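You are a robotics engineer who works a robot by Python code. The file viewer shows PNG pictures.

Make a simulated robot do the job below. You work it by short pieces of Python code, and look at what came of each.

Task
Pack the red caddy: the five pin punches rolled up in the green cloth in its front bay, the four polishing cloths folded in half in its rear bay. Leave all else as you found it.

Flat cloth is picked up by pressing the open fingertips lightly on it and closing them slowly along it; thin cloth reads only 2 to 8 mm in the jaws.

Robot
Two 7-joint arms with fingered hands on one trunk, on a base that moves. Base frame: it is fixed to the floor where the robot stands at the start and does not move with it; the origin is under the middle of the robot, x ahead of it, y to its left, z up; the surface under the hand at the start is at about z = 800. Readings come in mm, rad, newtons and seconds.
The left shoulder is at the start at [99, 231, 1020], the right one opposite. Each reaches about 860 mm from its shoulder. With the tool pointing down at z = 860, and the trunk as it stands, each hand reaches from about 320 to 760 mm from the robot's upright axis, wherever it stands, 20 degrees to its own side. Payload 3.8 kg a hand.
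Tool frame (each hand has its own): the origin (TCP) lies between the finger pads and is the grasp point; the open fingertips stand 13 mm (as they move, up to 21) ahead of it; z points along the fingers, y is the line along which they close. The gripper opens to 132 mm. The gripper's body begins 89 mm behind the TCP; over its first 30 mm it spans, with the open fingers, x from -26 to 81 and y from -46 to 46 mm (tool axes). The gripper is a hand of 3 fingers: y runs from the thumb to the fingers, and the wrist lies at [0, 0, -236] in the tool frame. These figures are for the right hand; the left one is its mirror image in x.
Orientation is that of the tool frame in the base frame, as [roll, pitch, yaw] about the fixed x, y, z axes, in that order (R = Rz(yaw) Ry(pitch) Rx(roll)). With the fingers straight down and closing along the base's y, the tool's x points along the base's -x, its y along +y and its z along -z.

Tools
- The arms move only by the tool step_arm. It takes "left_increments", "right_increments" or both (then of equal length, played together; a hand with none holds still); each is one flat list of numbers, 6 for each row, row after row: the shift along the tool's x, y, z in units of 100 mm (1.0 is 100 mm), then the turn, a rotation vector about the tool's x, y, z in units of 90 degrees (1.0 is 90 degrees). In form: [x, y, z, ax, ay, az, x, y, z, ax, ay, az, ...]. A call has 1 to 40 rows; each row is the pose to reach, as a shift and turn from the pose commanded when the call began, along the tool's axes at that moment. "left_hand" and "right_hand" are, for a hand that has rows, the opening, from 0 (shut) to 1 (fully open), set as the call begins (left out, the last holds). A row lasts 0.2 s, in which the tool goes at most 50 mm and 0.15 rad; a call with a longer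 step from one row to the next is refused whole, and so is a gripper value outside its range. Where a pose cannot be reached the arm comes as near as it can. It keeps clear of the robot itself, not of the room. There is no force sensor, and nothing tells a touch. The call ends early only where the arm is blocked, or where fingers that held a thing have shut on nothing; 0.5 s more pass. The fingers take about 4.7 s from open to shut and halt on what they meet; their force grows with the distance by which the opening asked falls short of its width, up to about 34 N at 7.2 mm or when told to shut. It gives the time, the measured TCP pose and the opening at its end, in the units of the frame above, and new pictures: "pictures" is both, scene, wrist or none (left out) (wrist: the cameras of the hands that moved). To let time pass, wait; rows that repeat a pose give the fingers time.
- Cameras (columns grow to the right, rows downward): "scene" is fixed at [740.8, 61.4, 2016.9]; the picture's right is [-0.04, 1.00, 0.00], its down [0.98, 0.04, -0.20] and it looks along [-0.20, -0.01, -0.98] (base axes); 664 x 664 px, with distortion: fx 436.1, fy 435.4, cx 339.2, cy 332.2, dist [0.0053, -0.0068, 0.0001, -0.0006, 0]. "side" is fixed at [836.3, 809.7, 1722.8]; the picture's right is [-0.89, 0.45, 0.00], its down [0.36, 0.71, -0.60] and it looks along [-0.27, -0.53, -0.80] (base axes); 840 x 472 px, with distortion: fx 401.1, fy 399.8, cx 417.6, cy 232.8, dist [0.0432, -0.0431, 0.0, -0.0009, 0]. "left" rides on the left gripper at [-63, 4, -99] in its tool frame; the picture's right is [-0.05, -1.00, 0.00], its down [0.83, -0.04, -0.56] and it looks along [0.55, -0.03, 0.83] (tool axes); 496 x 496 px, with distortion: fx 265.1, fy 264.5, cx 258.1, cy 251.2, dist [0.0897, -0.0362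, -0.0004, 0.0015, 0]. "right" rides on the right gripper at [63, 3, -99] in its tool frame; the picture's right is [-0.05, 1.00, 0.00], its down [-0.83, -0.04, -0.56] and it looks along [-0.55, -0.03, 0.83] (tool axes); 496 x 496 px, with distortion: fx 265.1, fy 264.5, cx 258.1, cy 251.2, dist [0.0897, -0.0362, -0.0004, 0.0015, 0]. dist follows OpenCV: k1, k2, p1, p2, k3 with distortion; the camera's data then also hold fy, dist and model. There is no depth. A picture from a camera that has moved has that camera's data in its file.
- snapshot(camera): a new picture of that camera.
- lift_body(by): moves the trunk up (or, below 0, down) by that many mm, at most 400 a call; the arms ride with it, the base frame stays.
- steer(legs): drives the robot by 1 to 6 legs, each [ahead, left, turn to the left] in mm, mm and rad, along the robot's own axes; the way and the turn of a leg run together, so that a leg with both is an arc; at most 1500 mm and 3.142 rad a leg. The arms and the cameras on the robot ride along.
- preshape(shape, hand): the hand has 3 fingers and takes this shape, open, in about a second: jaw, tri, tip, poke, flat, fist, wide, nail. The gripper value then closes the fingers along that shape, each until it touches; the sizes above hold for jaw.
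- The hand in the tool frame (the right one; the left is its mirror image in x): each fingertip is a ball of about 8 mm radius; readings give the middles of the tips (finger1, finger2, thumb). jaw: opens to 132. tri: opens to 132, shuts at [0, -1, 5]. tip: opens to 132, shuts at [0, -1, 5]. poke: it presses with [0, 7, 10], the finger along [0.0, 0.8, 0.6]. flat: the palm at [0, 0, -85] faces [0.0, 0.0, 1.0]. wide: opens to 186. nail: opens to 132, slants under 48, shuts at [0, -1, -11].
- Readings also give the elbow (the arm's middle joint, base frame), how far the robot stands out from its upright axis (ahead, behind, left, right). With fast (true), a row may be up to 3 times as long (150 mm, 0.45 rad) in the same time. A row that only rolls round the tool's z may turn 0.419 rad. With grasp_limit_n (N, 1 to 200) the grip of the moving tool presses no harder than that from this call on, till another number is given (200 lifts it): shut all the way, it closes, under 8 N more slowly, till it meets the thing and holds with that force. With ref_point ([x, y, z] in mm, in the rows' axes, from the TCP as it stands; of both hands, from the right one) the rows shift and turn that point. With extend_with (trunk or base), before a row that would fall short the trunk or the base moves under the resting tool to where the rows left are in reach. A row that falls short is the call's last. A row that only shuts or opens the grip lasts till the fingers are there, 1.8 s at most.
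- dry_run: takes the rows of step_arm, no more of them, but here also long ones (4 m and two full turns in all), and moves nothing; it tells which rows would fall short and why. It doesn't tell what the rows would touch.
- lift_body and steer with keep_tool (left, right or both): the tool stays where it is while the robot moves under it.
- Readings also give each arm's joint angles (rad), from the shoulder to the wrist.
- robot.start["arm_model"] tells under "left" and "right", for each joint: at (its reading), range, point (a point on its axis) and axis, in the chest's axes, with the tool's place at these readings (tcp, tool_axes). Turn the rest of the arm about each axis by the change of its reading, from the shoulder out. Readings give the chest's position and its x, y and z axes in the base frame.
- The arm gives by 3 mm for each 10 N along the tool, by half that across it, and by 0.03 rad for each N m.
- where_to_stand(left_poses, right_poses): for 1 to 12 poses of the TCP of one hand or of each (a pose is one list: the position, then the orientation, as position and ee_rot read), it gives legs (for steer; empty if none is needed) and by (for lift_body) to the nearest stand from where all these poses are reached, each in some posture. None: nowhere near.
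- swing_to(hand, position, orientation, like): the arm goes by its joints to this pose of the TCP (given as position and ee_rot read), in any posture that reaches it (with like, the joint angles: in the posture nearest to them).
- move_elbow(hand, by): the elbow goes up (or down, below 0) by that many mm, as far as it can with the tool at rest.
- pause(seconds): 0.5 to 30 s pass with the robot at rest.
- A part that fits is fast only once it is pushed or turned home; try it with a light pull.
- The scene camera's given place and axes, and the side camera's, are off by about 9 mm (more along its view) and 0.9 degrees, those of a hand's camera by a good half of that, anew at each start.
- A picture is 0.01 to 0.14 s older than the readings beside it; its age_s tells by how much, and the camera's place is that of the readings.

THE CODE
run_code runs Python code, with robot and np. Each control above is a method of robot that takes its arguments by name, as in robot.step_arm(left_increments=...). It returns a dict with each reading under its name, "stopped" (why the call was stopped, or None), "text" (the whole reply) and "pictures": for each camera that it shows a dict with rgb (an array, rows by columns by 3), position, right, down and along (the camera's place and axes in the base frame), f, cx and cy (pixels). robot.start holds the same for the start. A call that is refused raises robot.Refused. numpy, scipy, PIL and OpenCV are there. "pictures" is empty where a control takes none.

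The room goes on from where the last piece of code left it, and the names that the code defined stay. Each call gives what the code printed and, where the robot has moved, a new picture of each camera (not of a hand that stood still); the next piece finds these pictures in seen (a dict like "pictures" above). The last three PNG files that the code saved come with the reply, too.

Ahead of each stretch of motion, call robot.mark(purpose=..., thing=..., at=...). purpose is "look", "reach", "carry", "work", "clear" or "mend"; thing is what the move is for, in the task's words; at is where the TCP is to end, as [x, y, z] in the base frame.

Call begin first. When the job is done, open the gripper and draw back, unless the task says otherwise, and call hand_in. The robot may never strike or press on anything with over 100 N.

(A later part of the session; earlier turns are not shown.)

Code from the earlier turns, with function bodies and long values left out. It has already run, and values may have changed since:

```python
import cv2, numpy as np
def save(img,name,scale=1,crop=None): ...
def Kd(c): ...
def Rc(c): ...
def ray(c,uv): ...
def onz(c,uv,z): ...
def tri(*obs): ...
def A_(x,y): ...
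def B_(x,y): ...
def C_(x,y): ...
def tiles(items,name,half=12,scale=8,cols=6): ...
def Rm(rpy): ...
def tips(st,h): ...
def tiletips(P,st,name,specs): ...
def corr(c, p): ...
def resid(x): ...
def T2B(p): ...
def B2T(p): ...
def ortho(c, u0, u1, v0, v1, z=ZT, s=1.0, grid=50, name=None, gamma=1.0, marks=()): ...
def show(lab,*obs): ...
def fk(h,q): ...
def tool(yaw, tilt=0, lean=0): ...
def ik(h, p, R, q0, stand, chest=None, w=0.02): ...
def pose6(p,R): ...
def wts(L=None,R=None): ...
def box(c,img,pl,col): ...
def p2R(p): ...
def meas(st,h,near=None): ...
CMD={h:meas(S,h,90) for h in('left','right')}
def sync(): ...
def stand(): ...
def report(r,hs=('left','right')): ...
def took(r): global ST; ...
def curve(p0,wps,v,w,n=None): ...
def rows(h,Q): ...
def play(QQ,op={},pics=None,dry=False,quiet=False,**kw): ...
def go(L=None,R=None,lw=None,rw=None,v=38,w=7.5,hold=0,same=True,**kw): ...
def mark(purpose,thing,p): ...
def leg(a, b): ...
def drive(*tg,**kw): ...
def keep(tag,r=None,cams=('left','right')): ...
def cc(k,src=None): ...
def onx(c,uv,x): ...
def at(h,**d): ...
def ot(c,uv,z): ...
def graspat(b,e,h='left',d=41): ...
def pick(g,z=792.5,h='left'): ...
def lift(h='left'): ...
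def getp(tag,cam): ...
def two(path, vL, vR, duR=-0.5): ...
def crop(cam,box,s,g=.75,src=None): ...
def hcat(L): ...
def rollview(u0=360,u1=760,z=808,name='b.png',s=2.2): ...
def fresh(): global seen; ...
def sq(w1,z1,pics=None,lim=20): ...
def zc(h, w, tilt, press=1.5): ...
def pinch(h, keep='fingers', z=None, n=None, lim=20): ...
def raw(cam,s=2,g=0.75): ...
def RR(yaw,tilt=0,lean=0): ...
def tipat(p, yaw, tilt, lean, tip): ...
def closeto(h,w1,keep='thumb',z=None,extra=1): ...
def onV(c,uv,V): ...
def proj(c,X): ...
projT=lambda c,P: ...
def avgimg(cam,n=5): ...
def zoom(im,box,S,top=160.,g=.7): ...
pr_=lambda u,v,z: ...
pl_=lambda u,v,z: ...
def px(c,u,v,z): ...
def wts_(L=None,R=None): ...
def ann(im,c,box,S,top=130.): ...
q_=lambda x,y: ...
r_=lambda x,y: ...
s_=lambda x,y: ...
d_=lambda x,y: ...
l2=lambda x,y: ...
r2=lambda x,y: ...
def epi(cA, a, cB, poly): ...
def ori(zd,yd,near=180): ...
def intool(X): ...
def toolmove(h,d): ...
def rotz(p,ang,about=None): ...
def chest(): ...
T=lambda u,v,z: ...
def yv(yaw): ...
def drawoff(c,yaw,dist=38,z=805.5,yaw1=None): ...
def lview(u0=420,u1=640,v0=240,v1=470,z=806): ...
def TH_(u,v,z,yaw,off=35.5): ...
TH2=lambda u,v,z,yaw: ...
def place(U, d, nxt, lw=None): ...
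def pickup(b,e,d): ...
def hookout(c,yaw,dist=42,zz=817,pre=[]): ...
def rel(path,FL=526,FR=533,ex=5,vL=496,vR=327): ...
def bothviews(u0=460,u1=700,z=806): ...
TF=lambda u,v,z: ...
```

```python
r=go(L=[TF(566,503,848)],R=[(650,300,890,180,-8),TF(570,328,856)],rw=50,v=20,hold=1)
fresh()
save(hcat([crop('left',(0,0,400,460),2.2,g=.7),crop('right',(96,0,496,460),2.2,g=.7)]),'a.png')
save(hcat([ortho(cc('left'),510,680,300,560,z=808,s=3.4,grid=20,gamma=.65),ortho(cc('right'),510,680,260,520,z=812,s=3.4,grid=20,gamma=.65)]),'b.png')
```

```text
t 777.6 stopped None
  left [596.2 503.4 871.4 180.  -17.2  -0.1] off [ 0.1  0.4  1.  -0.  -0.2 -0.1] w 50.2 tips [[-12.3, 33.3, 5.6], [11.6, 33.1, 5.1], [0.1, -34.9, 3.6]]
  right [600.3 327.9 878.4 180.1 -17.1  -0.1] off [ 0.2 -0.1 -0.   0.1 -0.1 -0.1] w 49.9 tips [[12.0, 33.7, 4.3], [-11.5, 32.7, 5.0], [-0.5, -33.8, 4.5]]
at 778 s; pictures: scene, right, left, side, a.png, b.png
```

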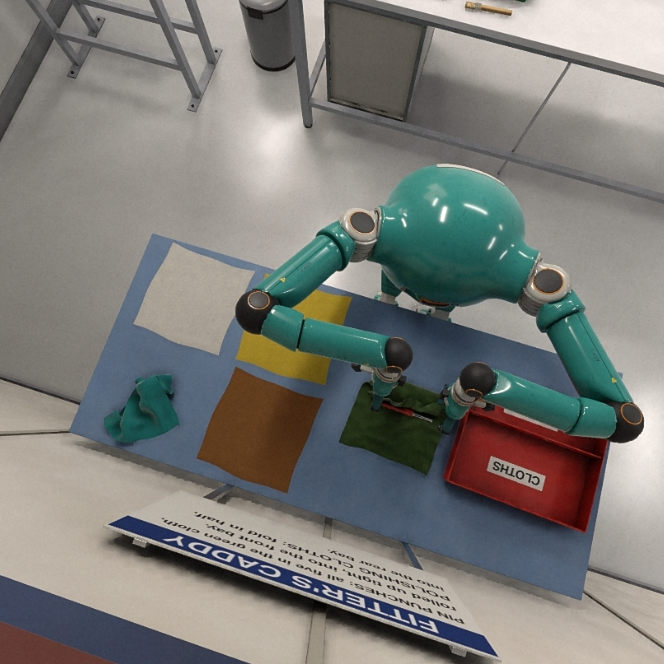

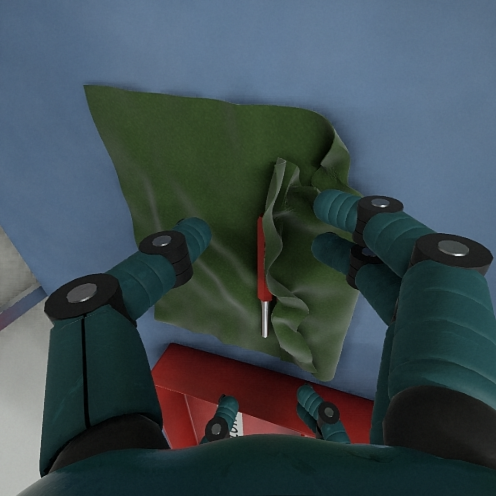

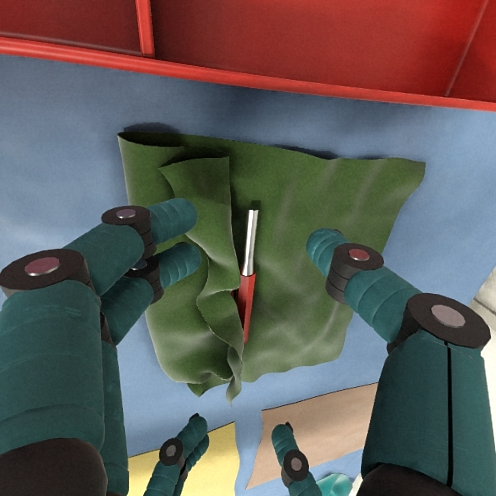

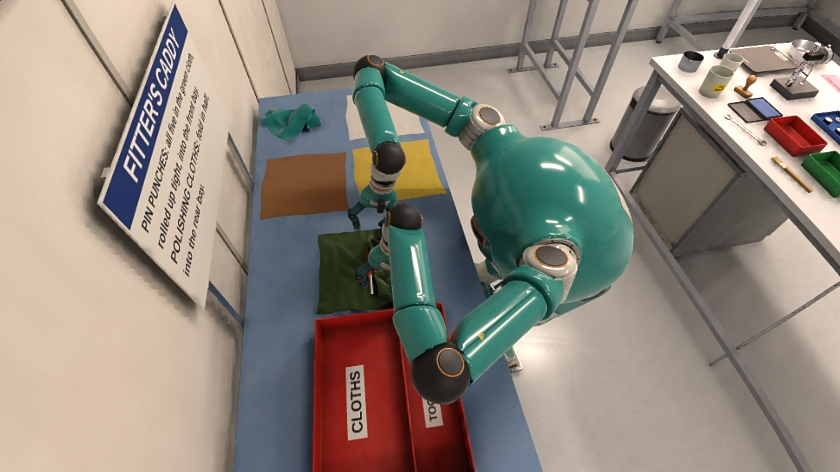

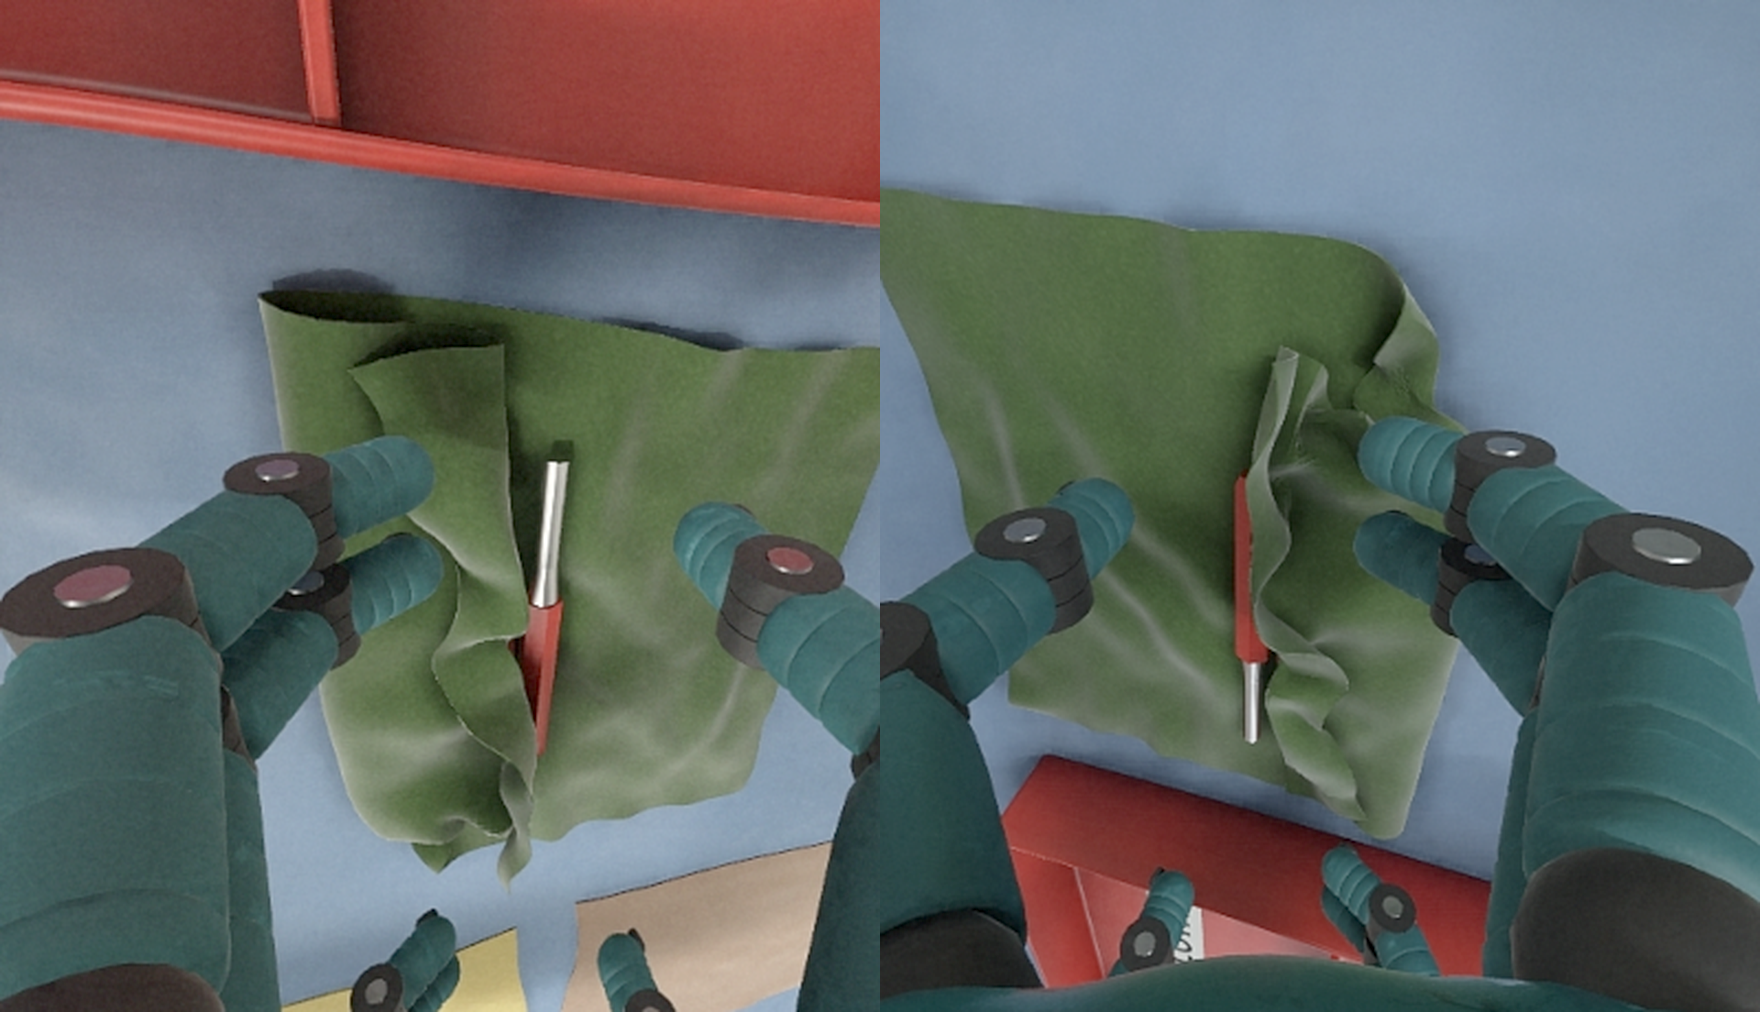

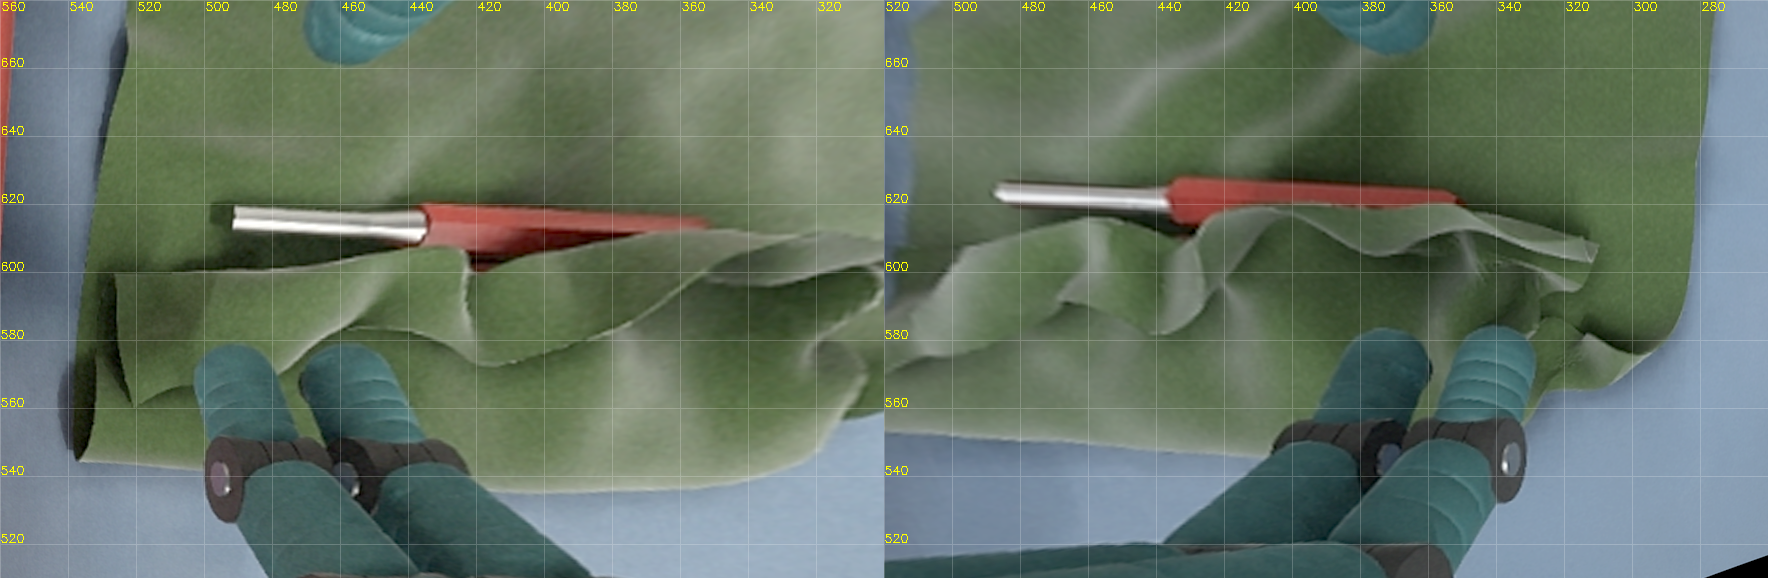

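```python
r=go(L=[TF(569,510,820),TF(569,510,803)],R=[TF(578,347,835),TF(586,347,820)],v=11)
r=go(L=[TF(595,510,803),TF(620,510,802.5),TF(640,510,802),TF(650,508,812),TF(662,500,835)],R=[TF(602,347,819.5),TF(622,347,818.5),TF(640,347,812),TF(652,345,815),TF(668,335,838)],v=9)
fresh()
save(hcat([crop('left',(0,0,400,460),2.2,g=.7),crop('right',(96,0,496,460),2.2,g=.7)]),'a.png')
save(hcat([ortho(cc('scene'),500,780,260,560,z=808,s=2.8,grid=20,gamma=.65),ortho(cc('side'),500,780,260,560,z=808,s=2.8,grid=20,gamma=.65)]),'b.png')
```

```text
t 779.4 stopped None
  left [599.  509.8 826.6 180.  -17.1  -0.1] off [-0.1 -0.2  1.2 -0.  -0.1 -0.1] w 50.2 tips [[-12.3, 33.3, 5.6], [11.6, 33.1, 5.1], [0.1, -34.9, 3.6]]
  right [616.5 346.8 842.2 180.1 -17.   -0.1] off [ 0.4 -0.2 -0.2  0.1  0.  -0.1] w 49.9 tips [[12.0, 33.7, 4.3], [-11.5, 32.7, 5.0], [-0.5, -33.8, 4.5]]
t 782.8 stopped None
  left [691.9 499.9 858.2 180.  -17.2  -0.2] off [-0.2 -0.1  0.8  0.  -0.2 -0.2] w 49.3 tips [[-12.3, 33.3, 5.6], [11.7, 33.1, 6.9], [0.1, -34.9, 3.6]]
  right [699.1 334.9 860.6 180.  -16.9  -0.2] off [ 1.  -0.1  0.2 -0.   0.1 -0.2] w 49.9 tips [[12.0, 33.7, 4.3], [-11.5, 32.7, 5.0], [-0.5, -33.8, 4.5]]
at 783 s; pictures: scene, right, left, side, a.png, b.png
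```

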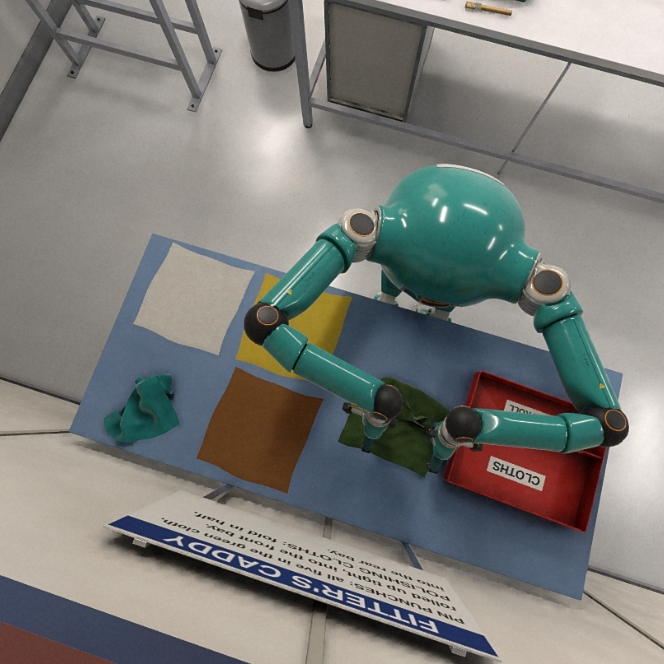

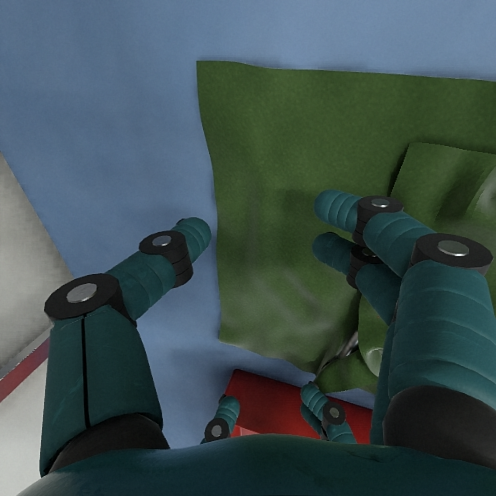

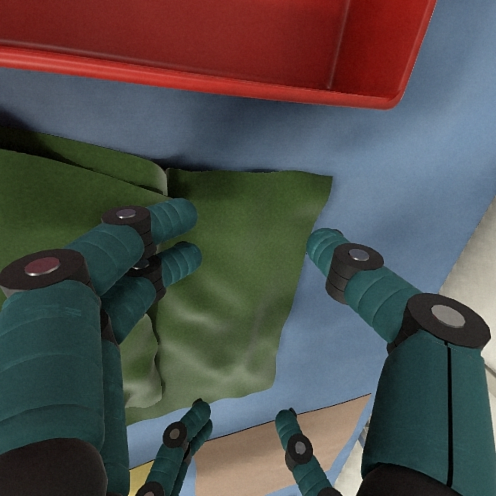

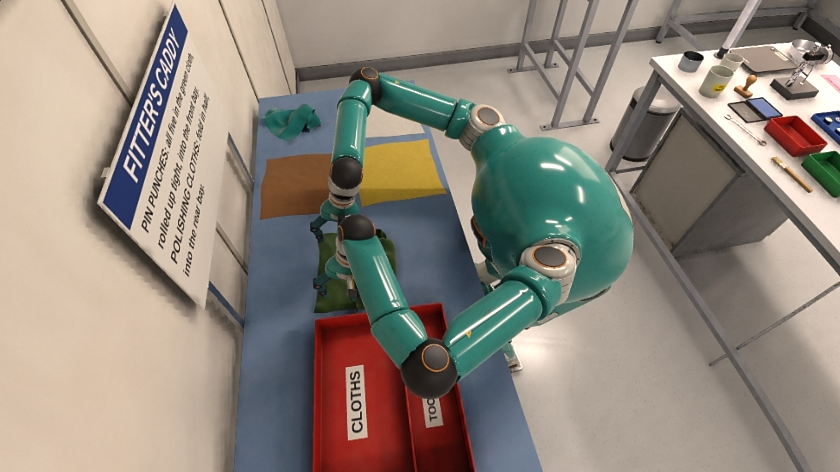

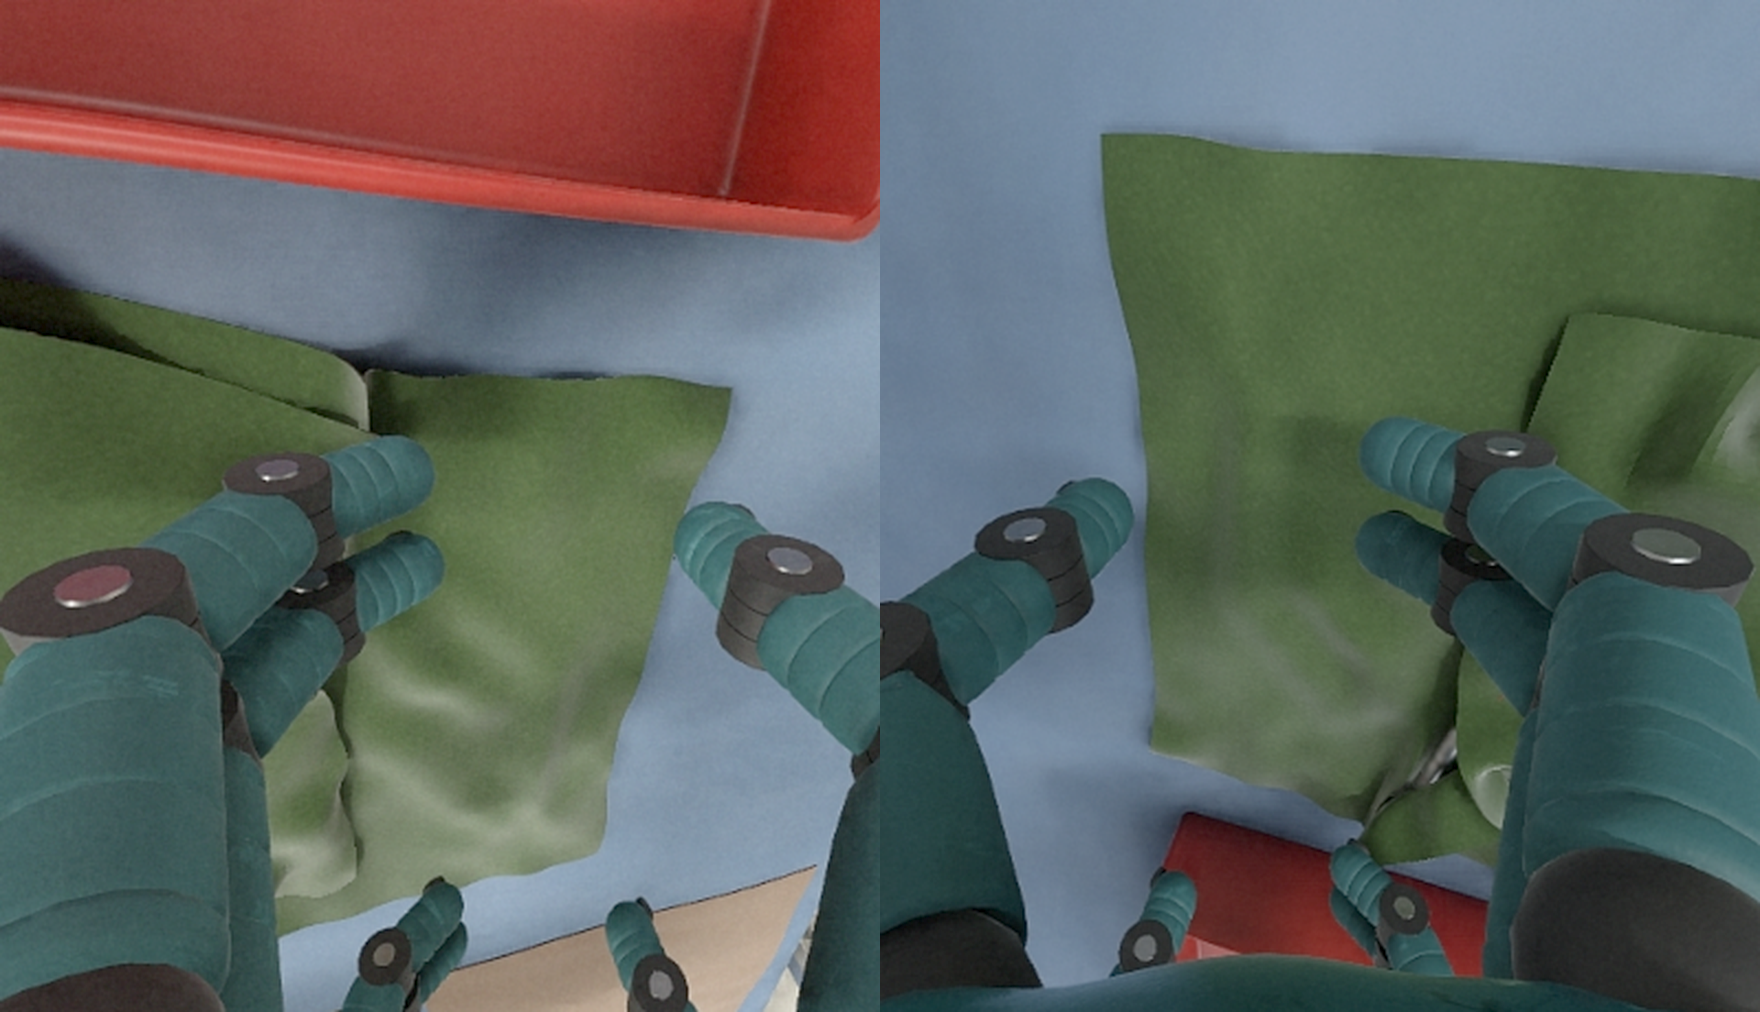

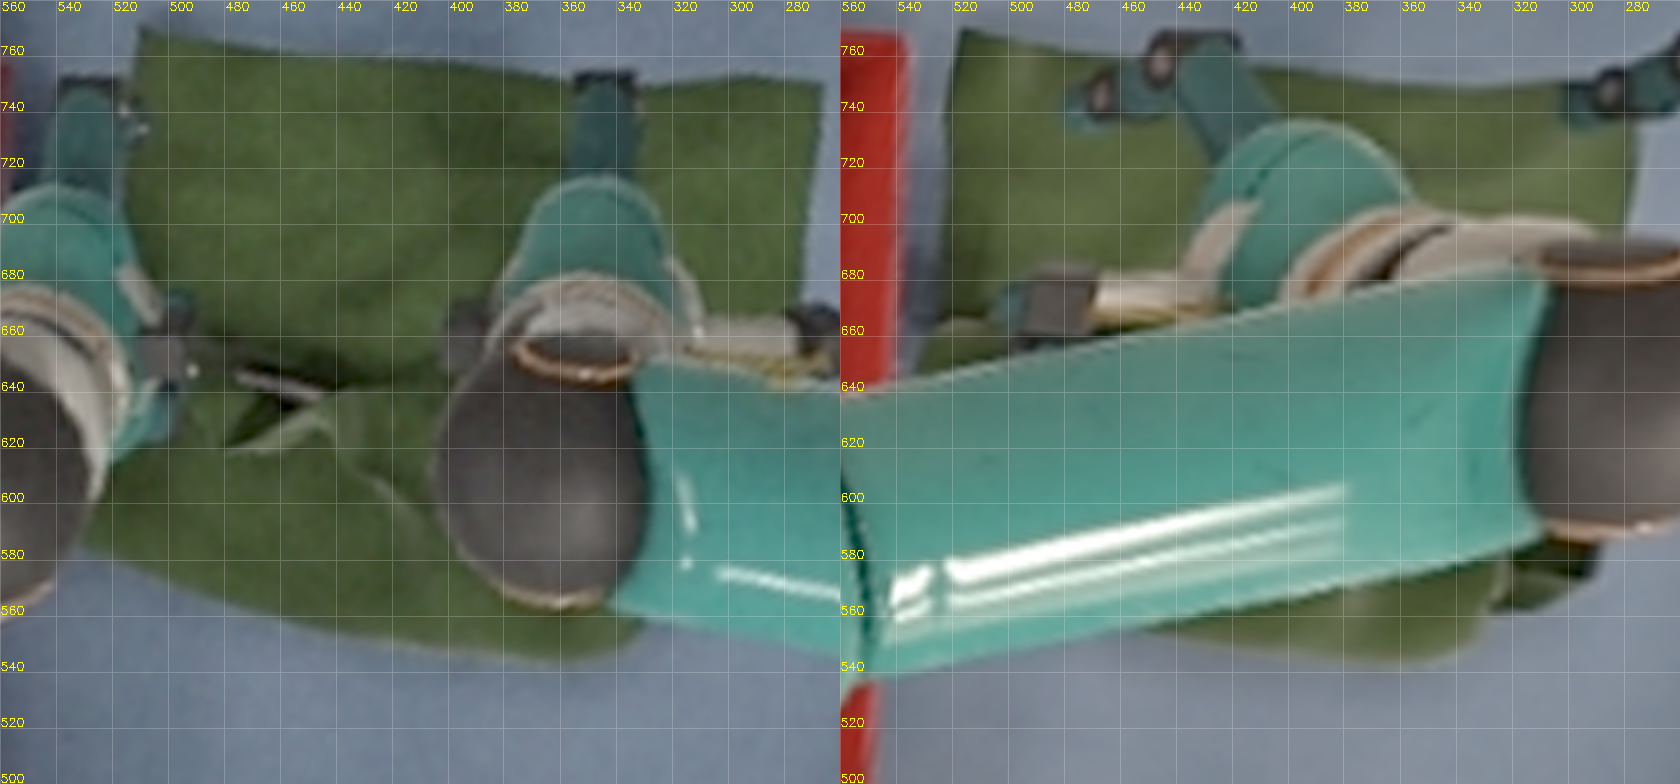

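```python
mark('reach','green cloth',(725,480,860))
r=go(L=[(726,482,868,178,5,0)],R=[(718,316,868,178,5,0)],lw=35,rw=35,v=20)
def topview(u0=500,u1=790,z=808):
    fresh()
    save(hcat([crop('left',(0,0,400,460),2.2,g=.7),crop('right',(96,0,496,460),2.2,g=.7)]),'a.png')
    out=[]
    for k in('scene','side'):
        c=dict(cc(k)); c['rgb']=avgimg(k,4).astype(np.uint8); out.append(ortho(c,u0,u1,260,560,z=z,s=3,grid=20,gamma=.6))
    save(hcat(out),'b.png')
topview()
```

```text
t 784.3 stopped None
  left [725.2 481.1 868.5 177.9   5.   -0.2] off [-0.8 -0.9  0.5 -0.1  0.  -0.2] w 34.4 tips [[-12.4, 26.0, 6.4], [12.2, 26.4, 5.2], [-0.8, -26.2, 4.5]]
  right [718.  316.4 868.2 178.2   5.    0.3] off [-0.   0.4  0.2  0.2 -0.   0.3] w 34.7 tips [[12.1, 25.0, 5.0], [-12.1, 25.1, 6.0], [-0.7, -26.2, 4.9]]
at 784 s; pictures: scene, right, left, side, a.png, b.png
```

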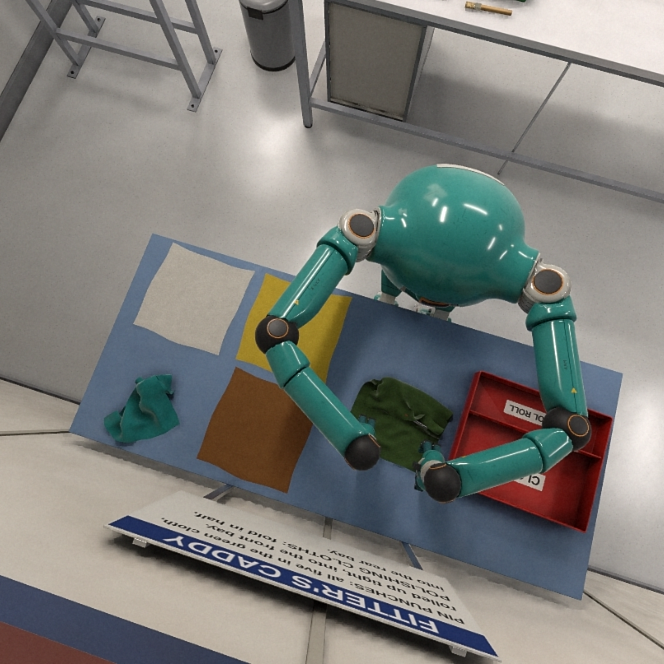

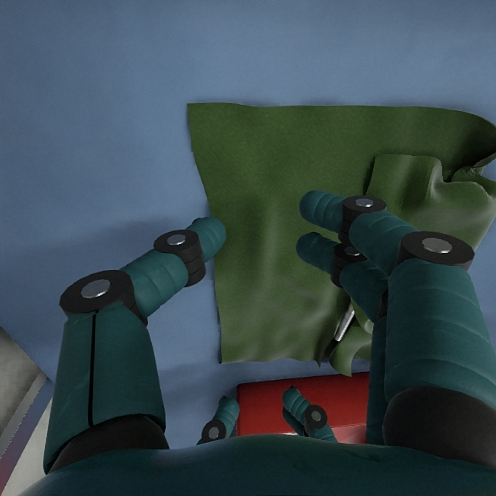

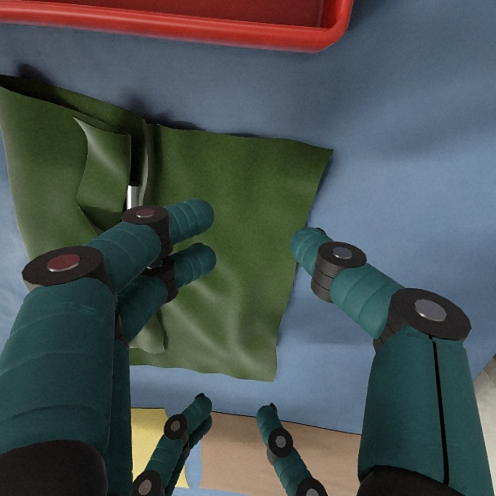

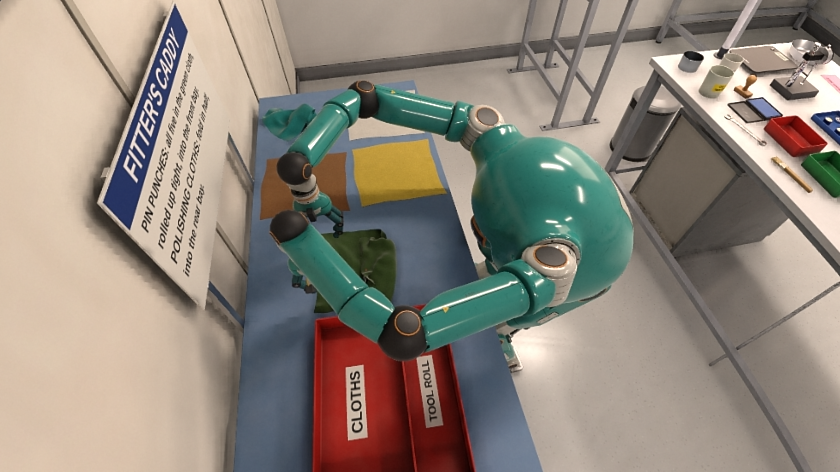

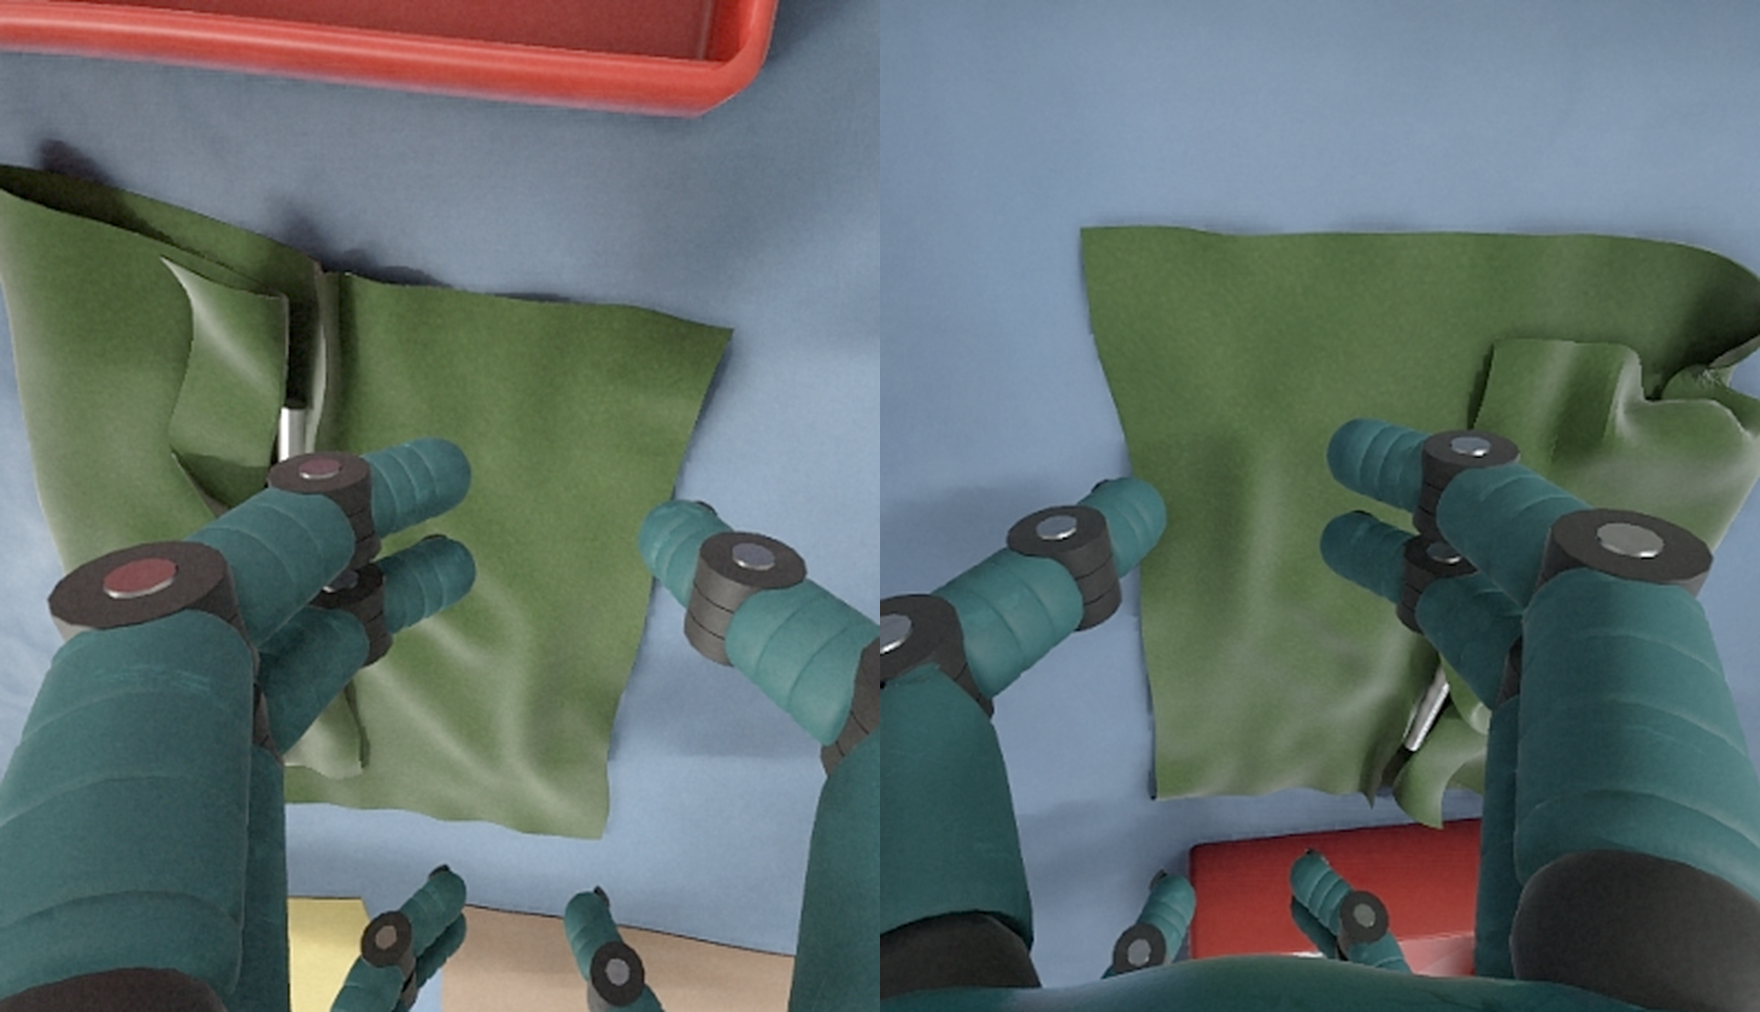

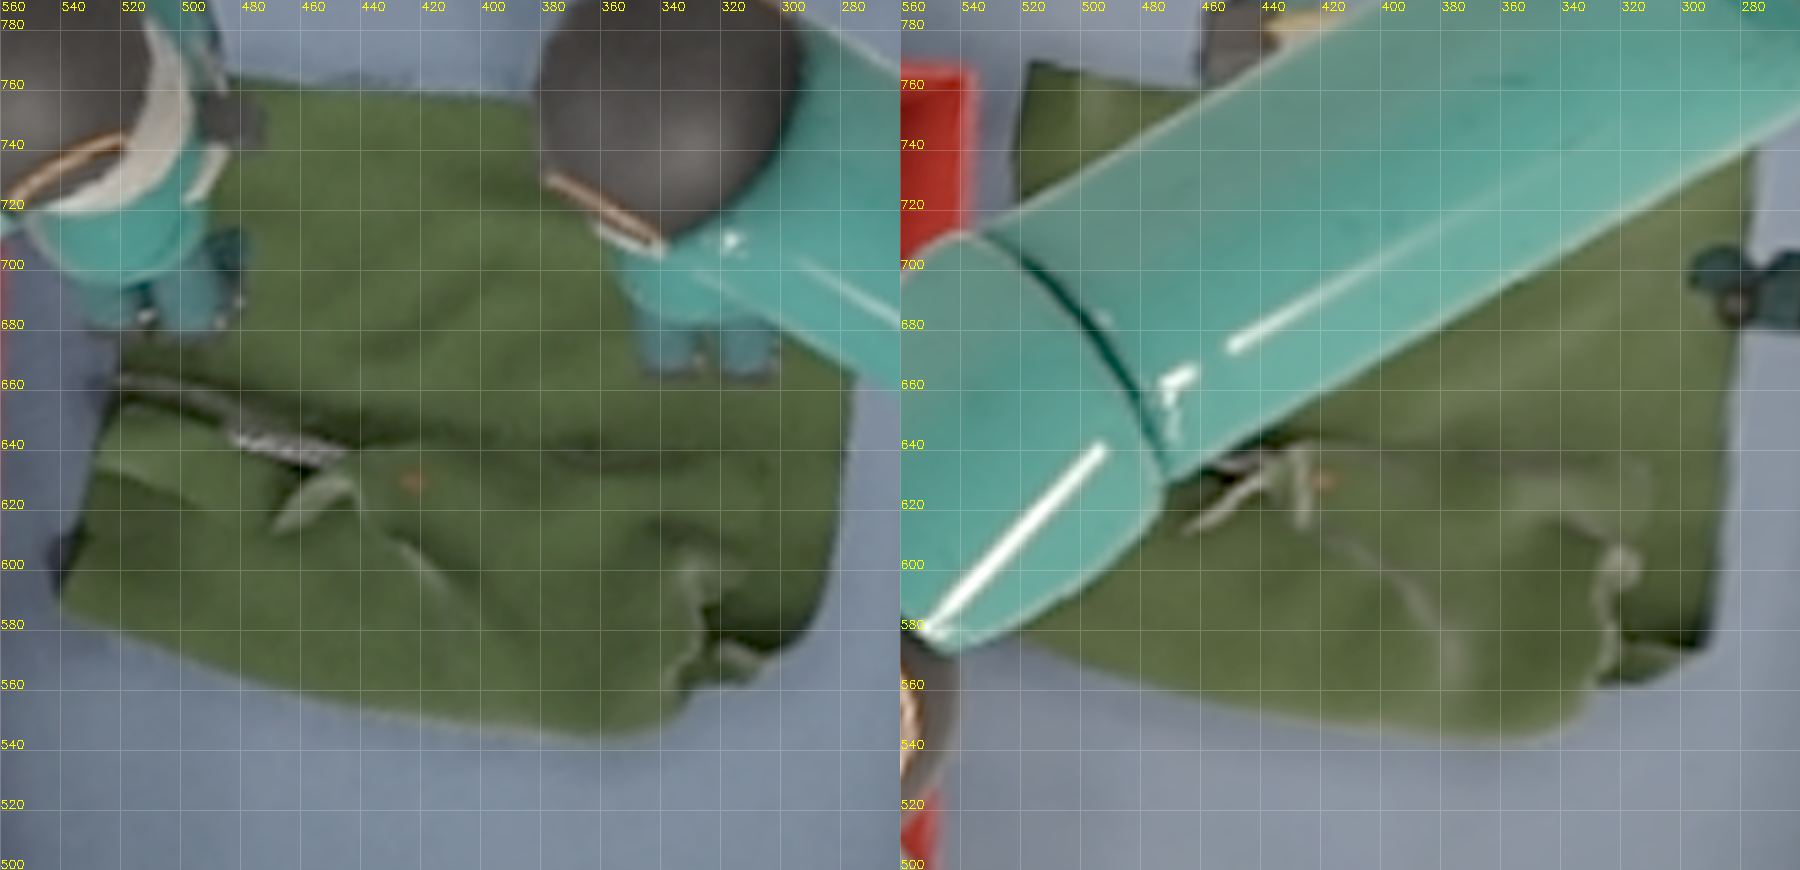

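```python
TG=lambda u,v,z: tipat((u,v,z),172,-17,0,(0,26,5))
mark('work','green cloth',TG(670,485,812))
r=go(L=[TG(620,494,846),TG(590,496,822),TG(598,495,812.5),TG(635,490,812.5),TG(672,485,811),TG(690,483,826),(726,482,850,178,3,0)],v=13)
topview()
```

```text
t 789.3 stopped None
  left [725.  481.9 850.9 177.7   3.   -0.2] off [-1.  -0.1  0.9 -0.3  0.  -0.2] w 36.0 tips [[-11.8, 25.9, 5.2], [12.2, 26.4, 5.2], [-0.8, -26.2, 4.5]]
at 789 s; pictures: scene, left, side, a.png, b.png
```

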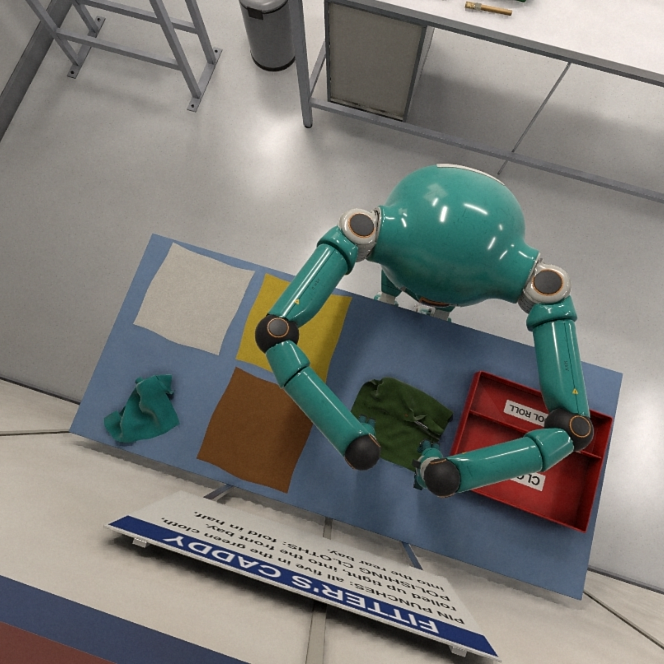

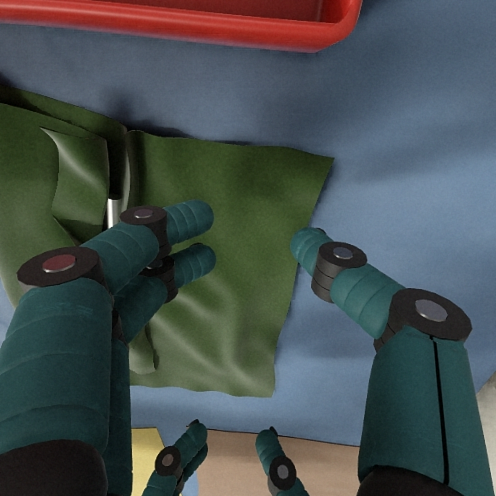

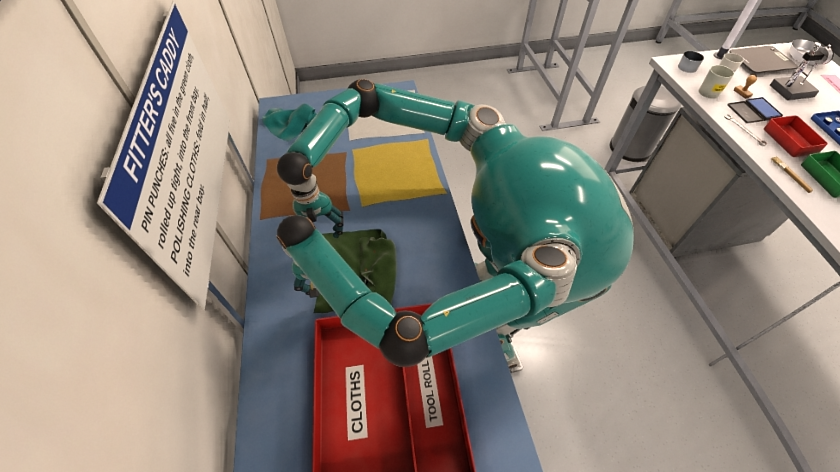

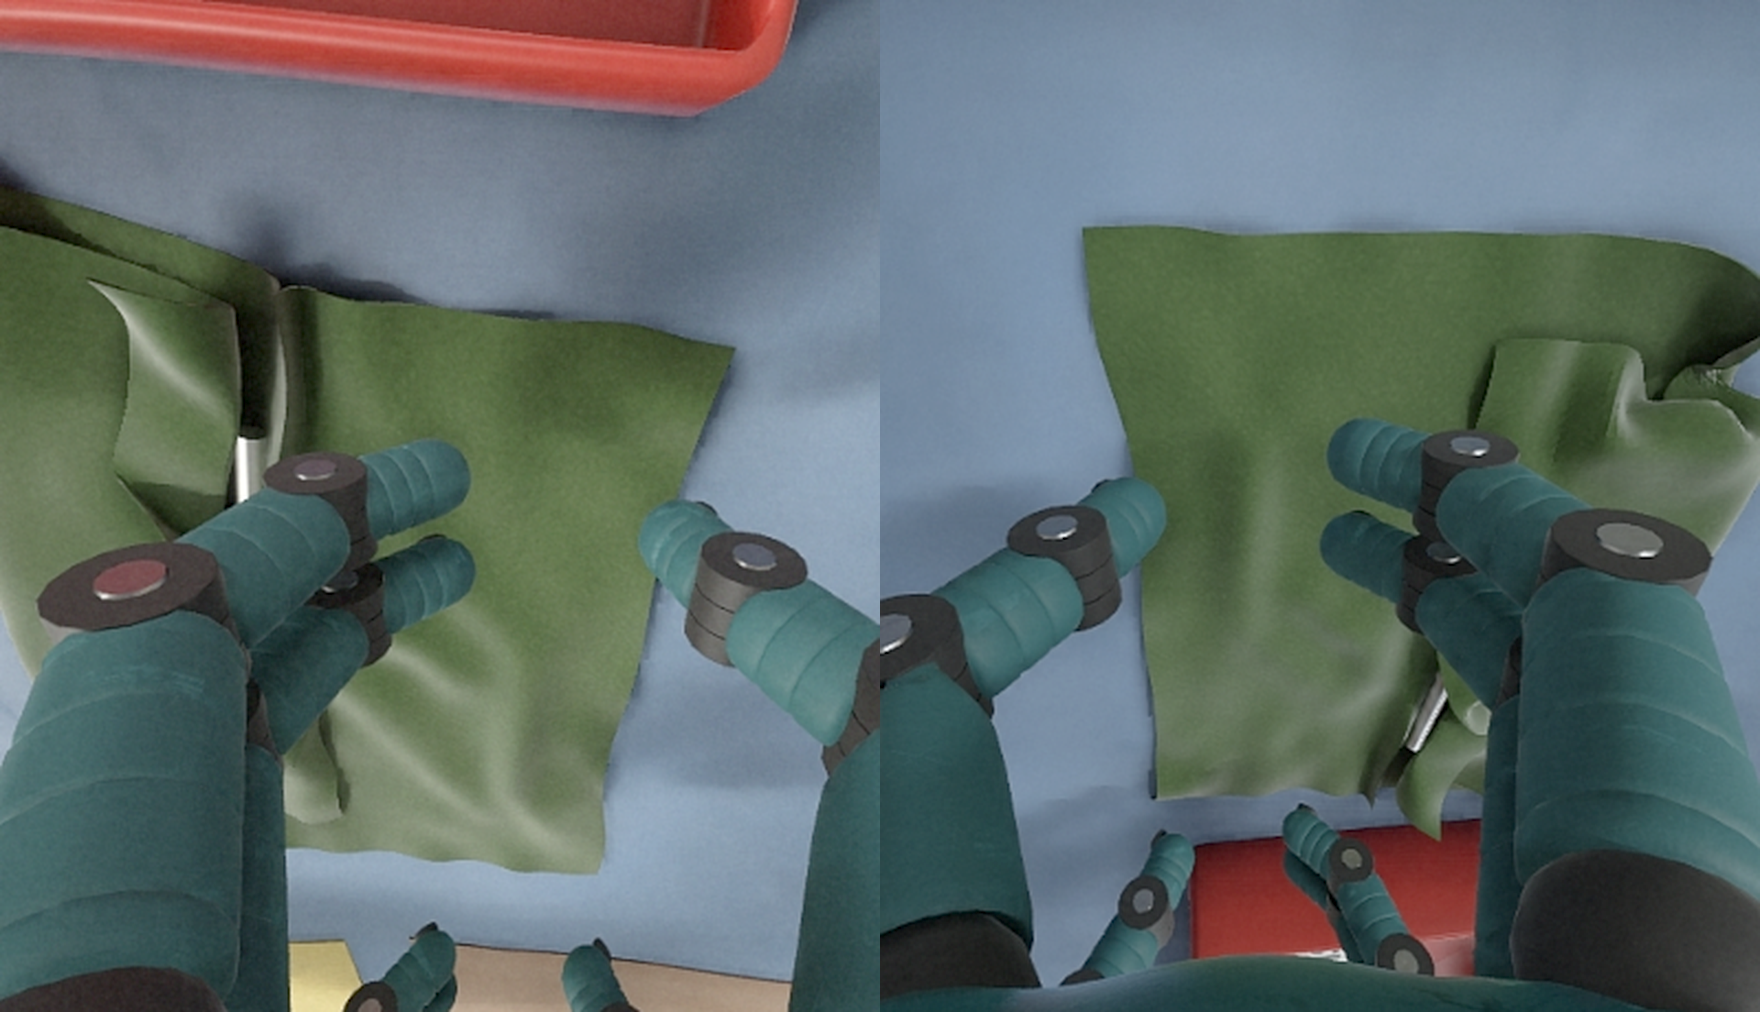

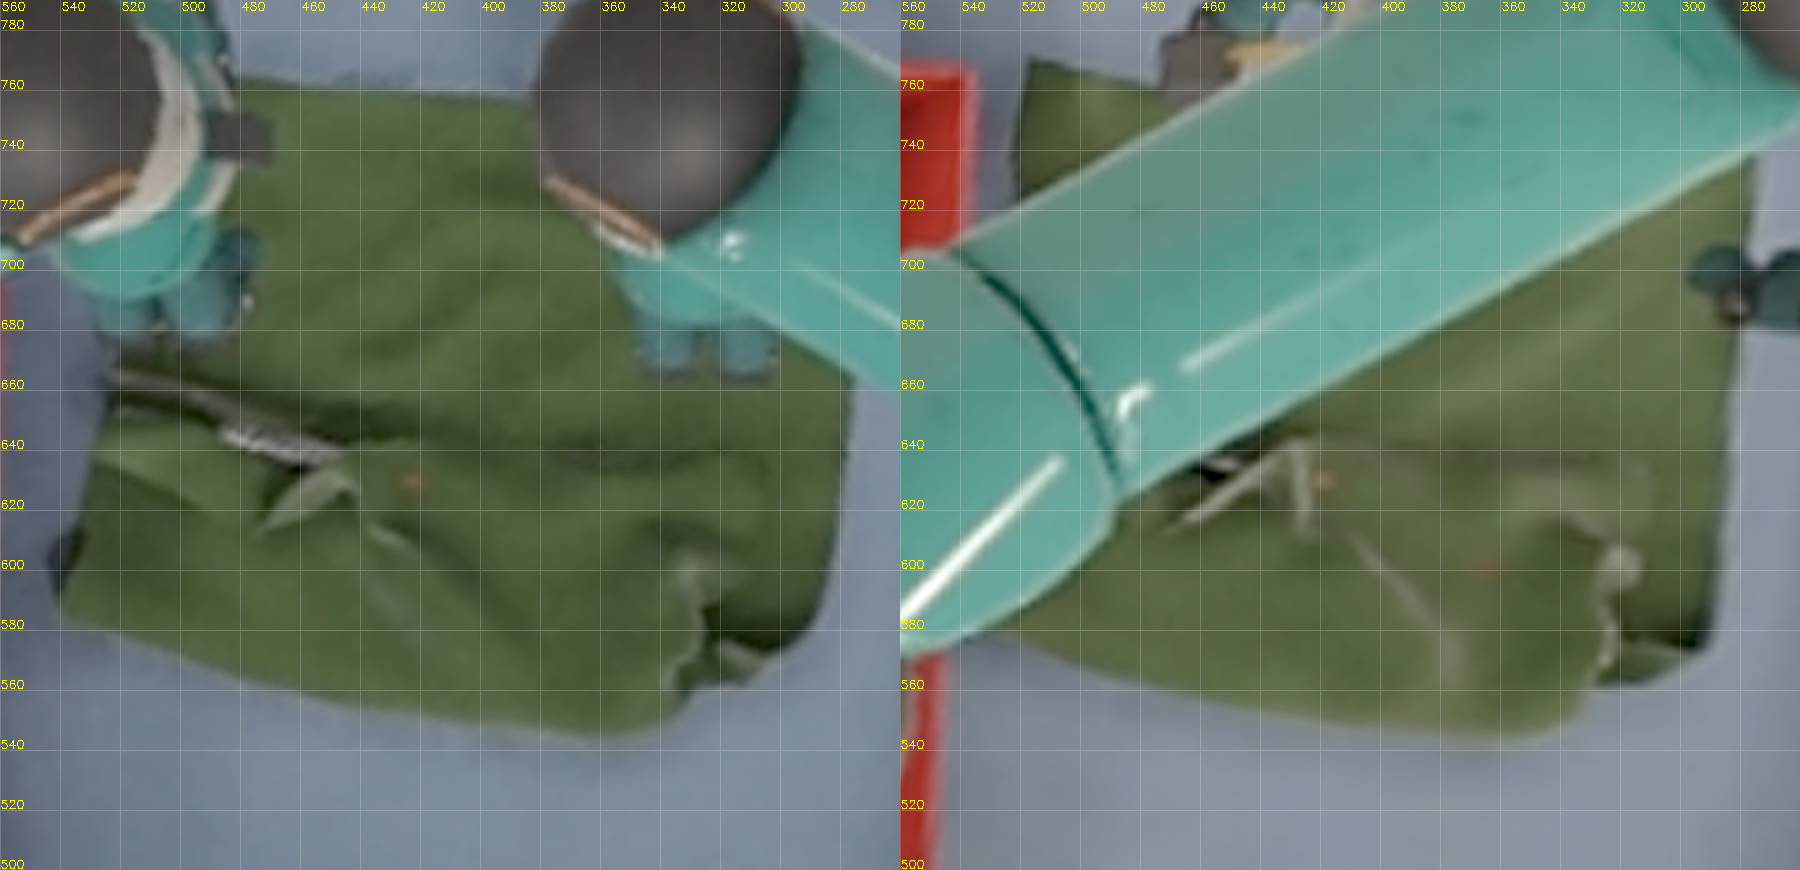

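```python
save(hcat([ortho(cc('left'),660,800,400,540,z=800,s=5,grid=10,gamma=.7,marks=[CMD['left'][:2]]),ortho(cc('right'),660,800,260,400,z=801,s=5,grid=10,gamma=.7,marks=[CMD['right'][:2]])]),'a.png')
```

```text
at 789 s; pictures: a.png
```

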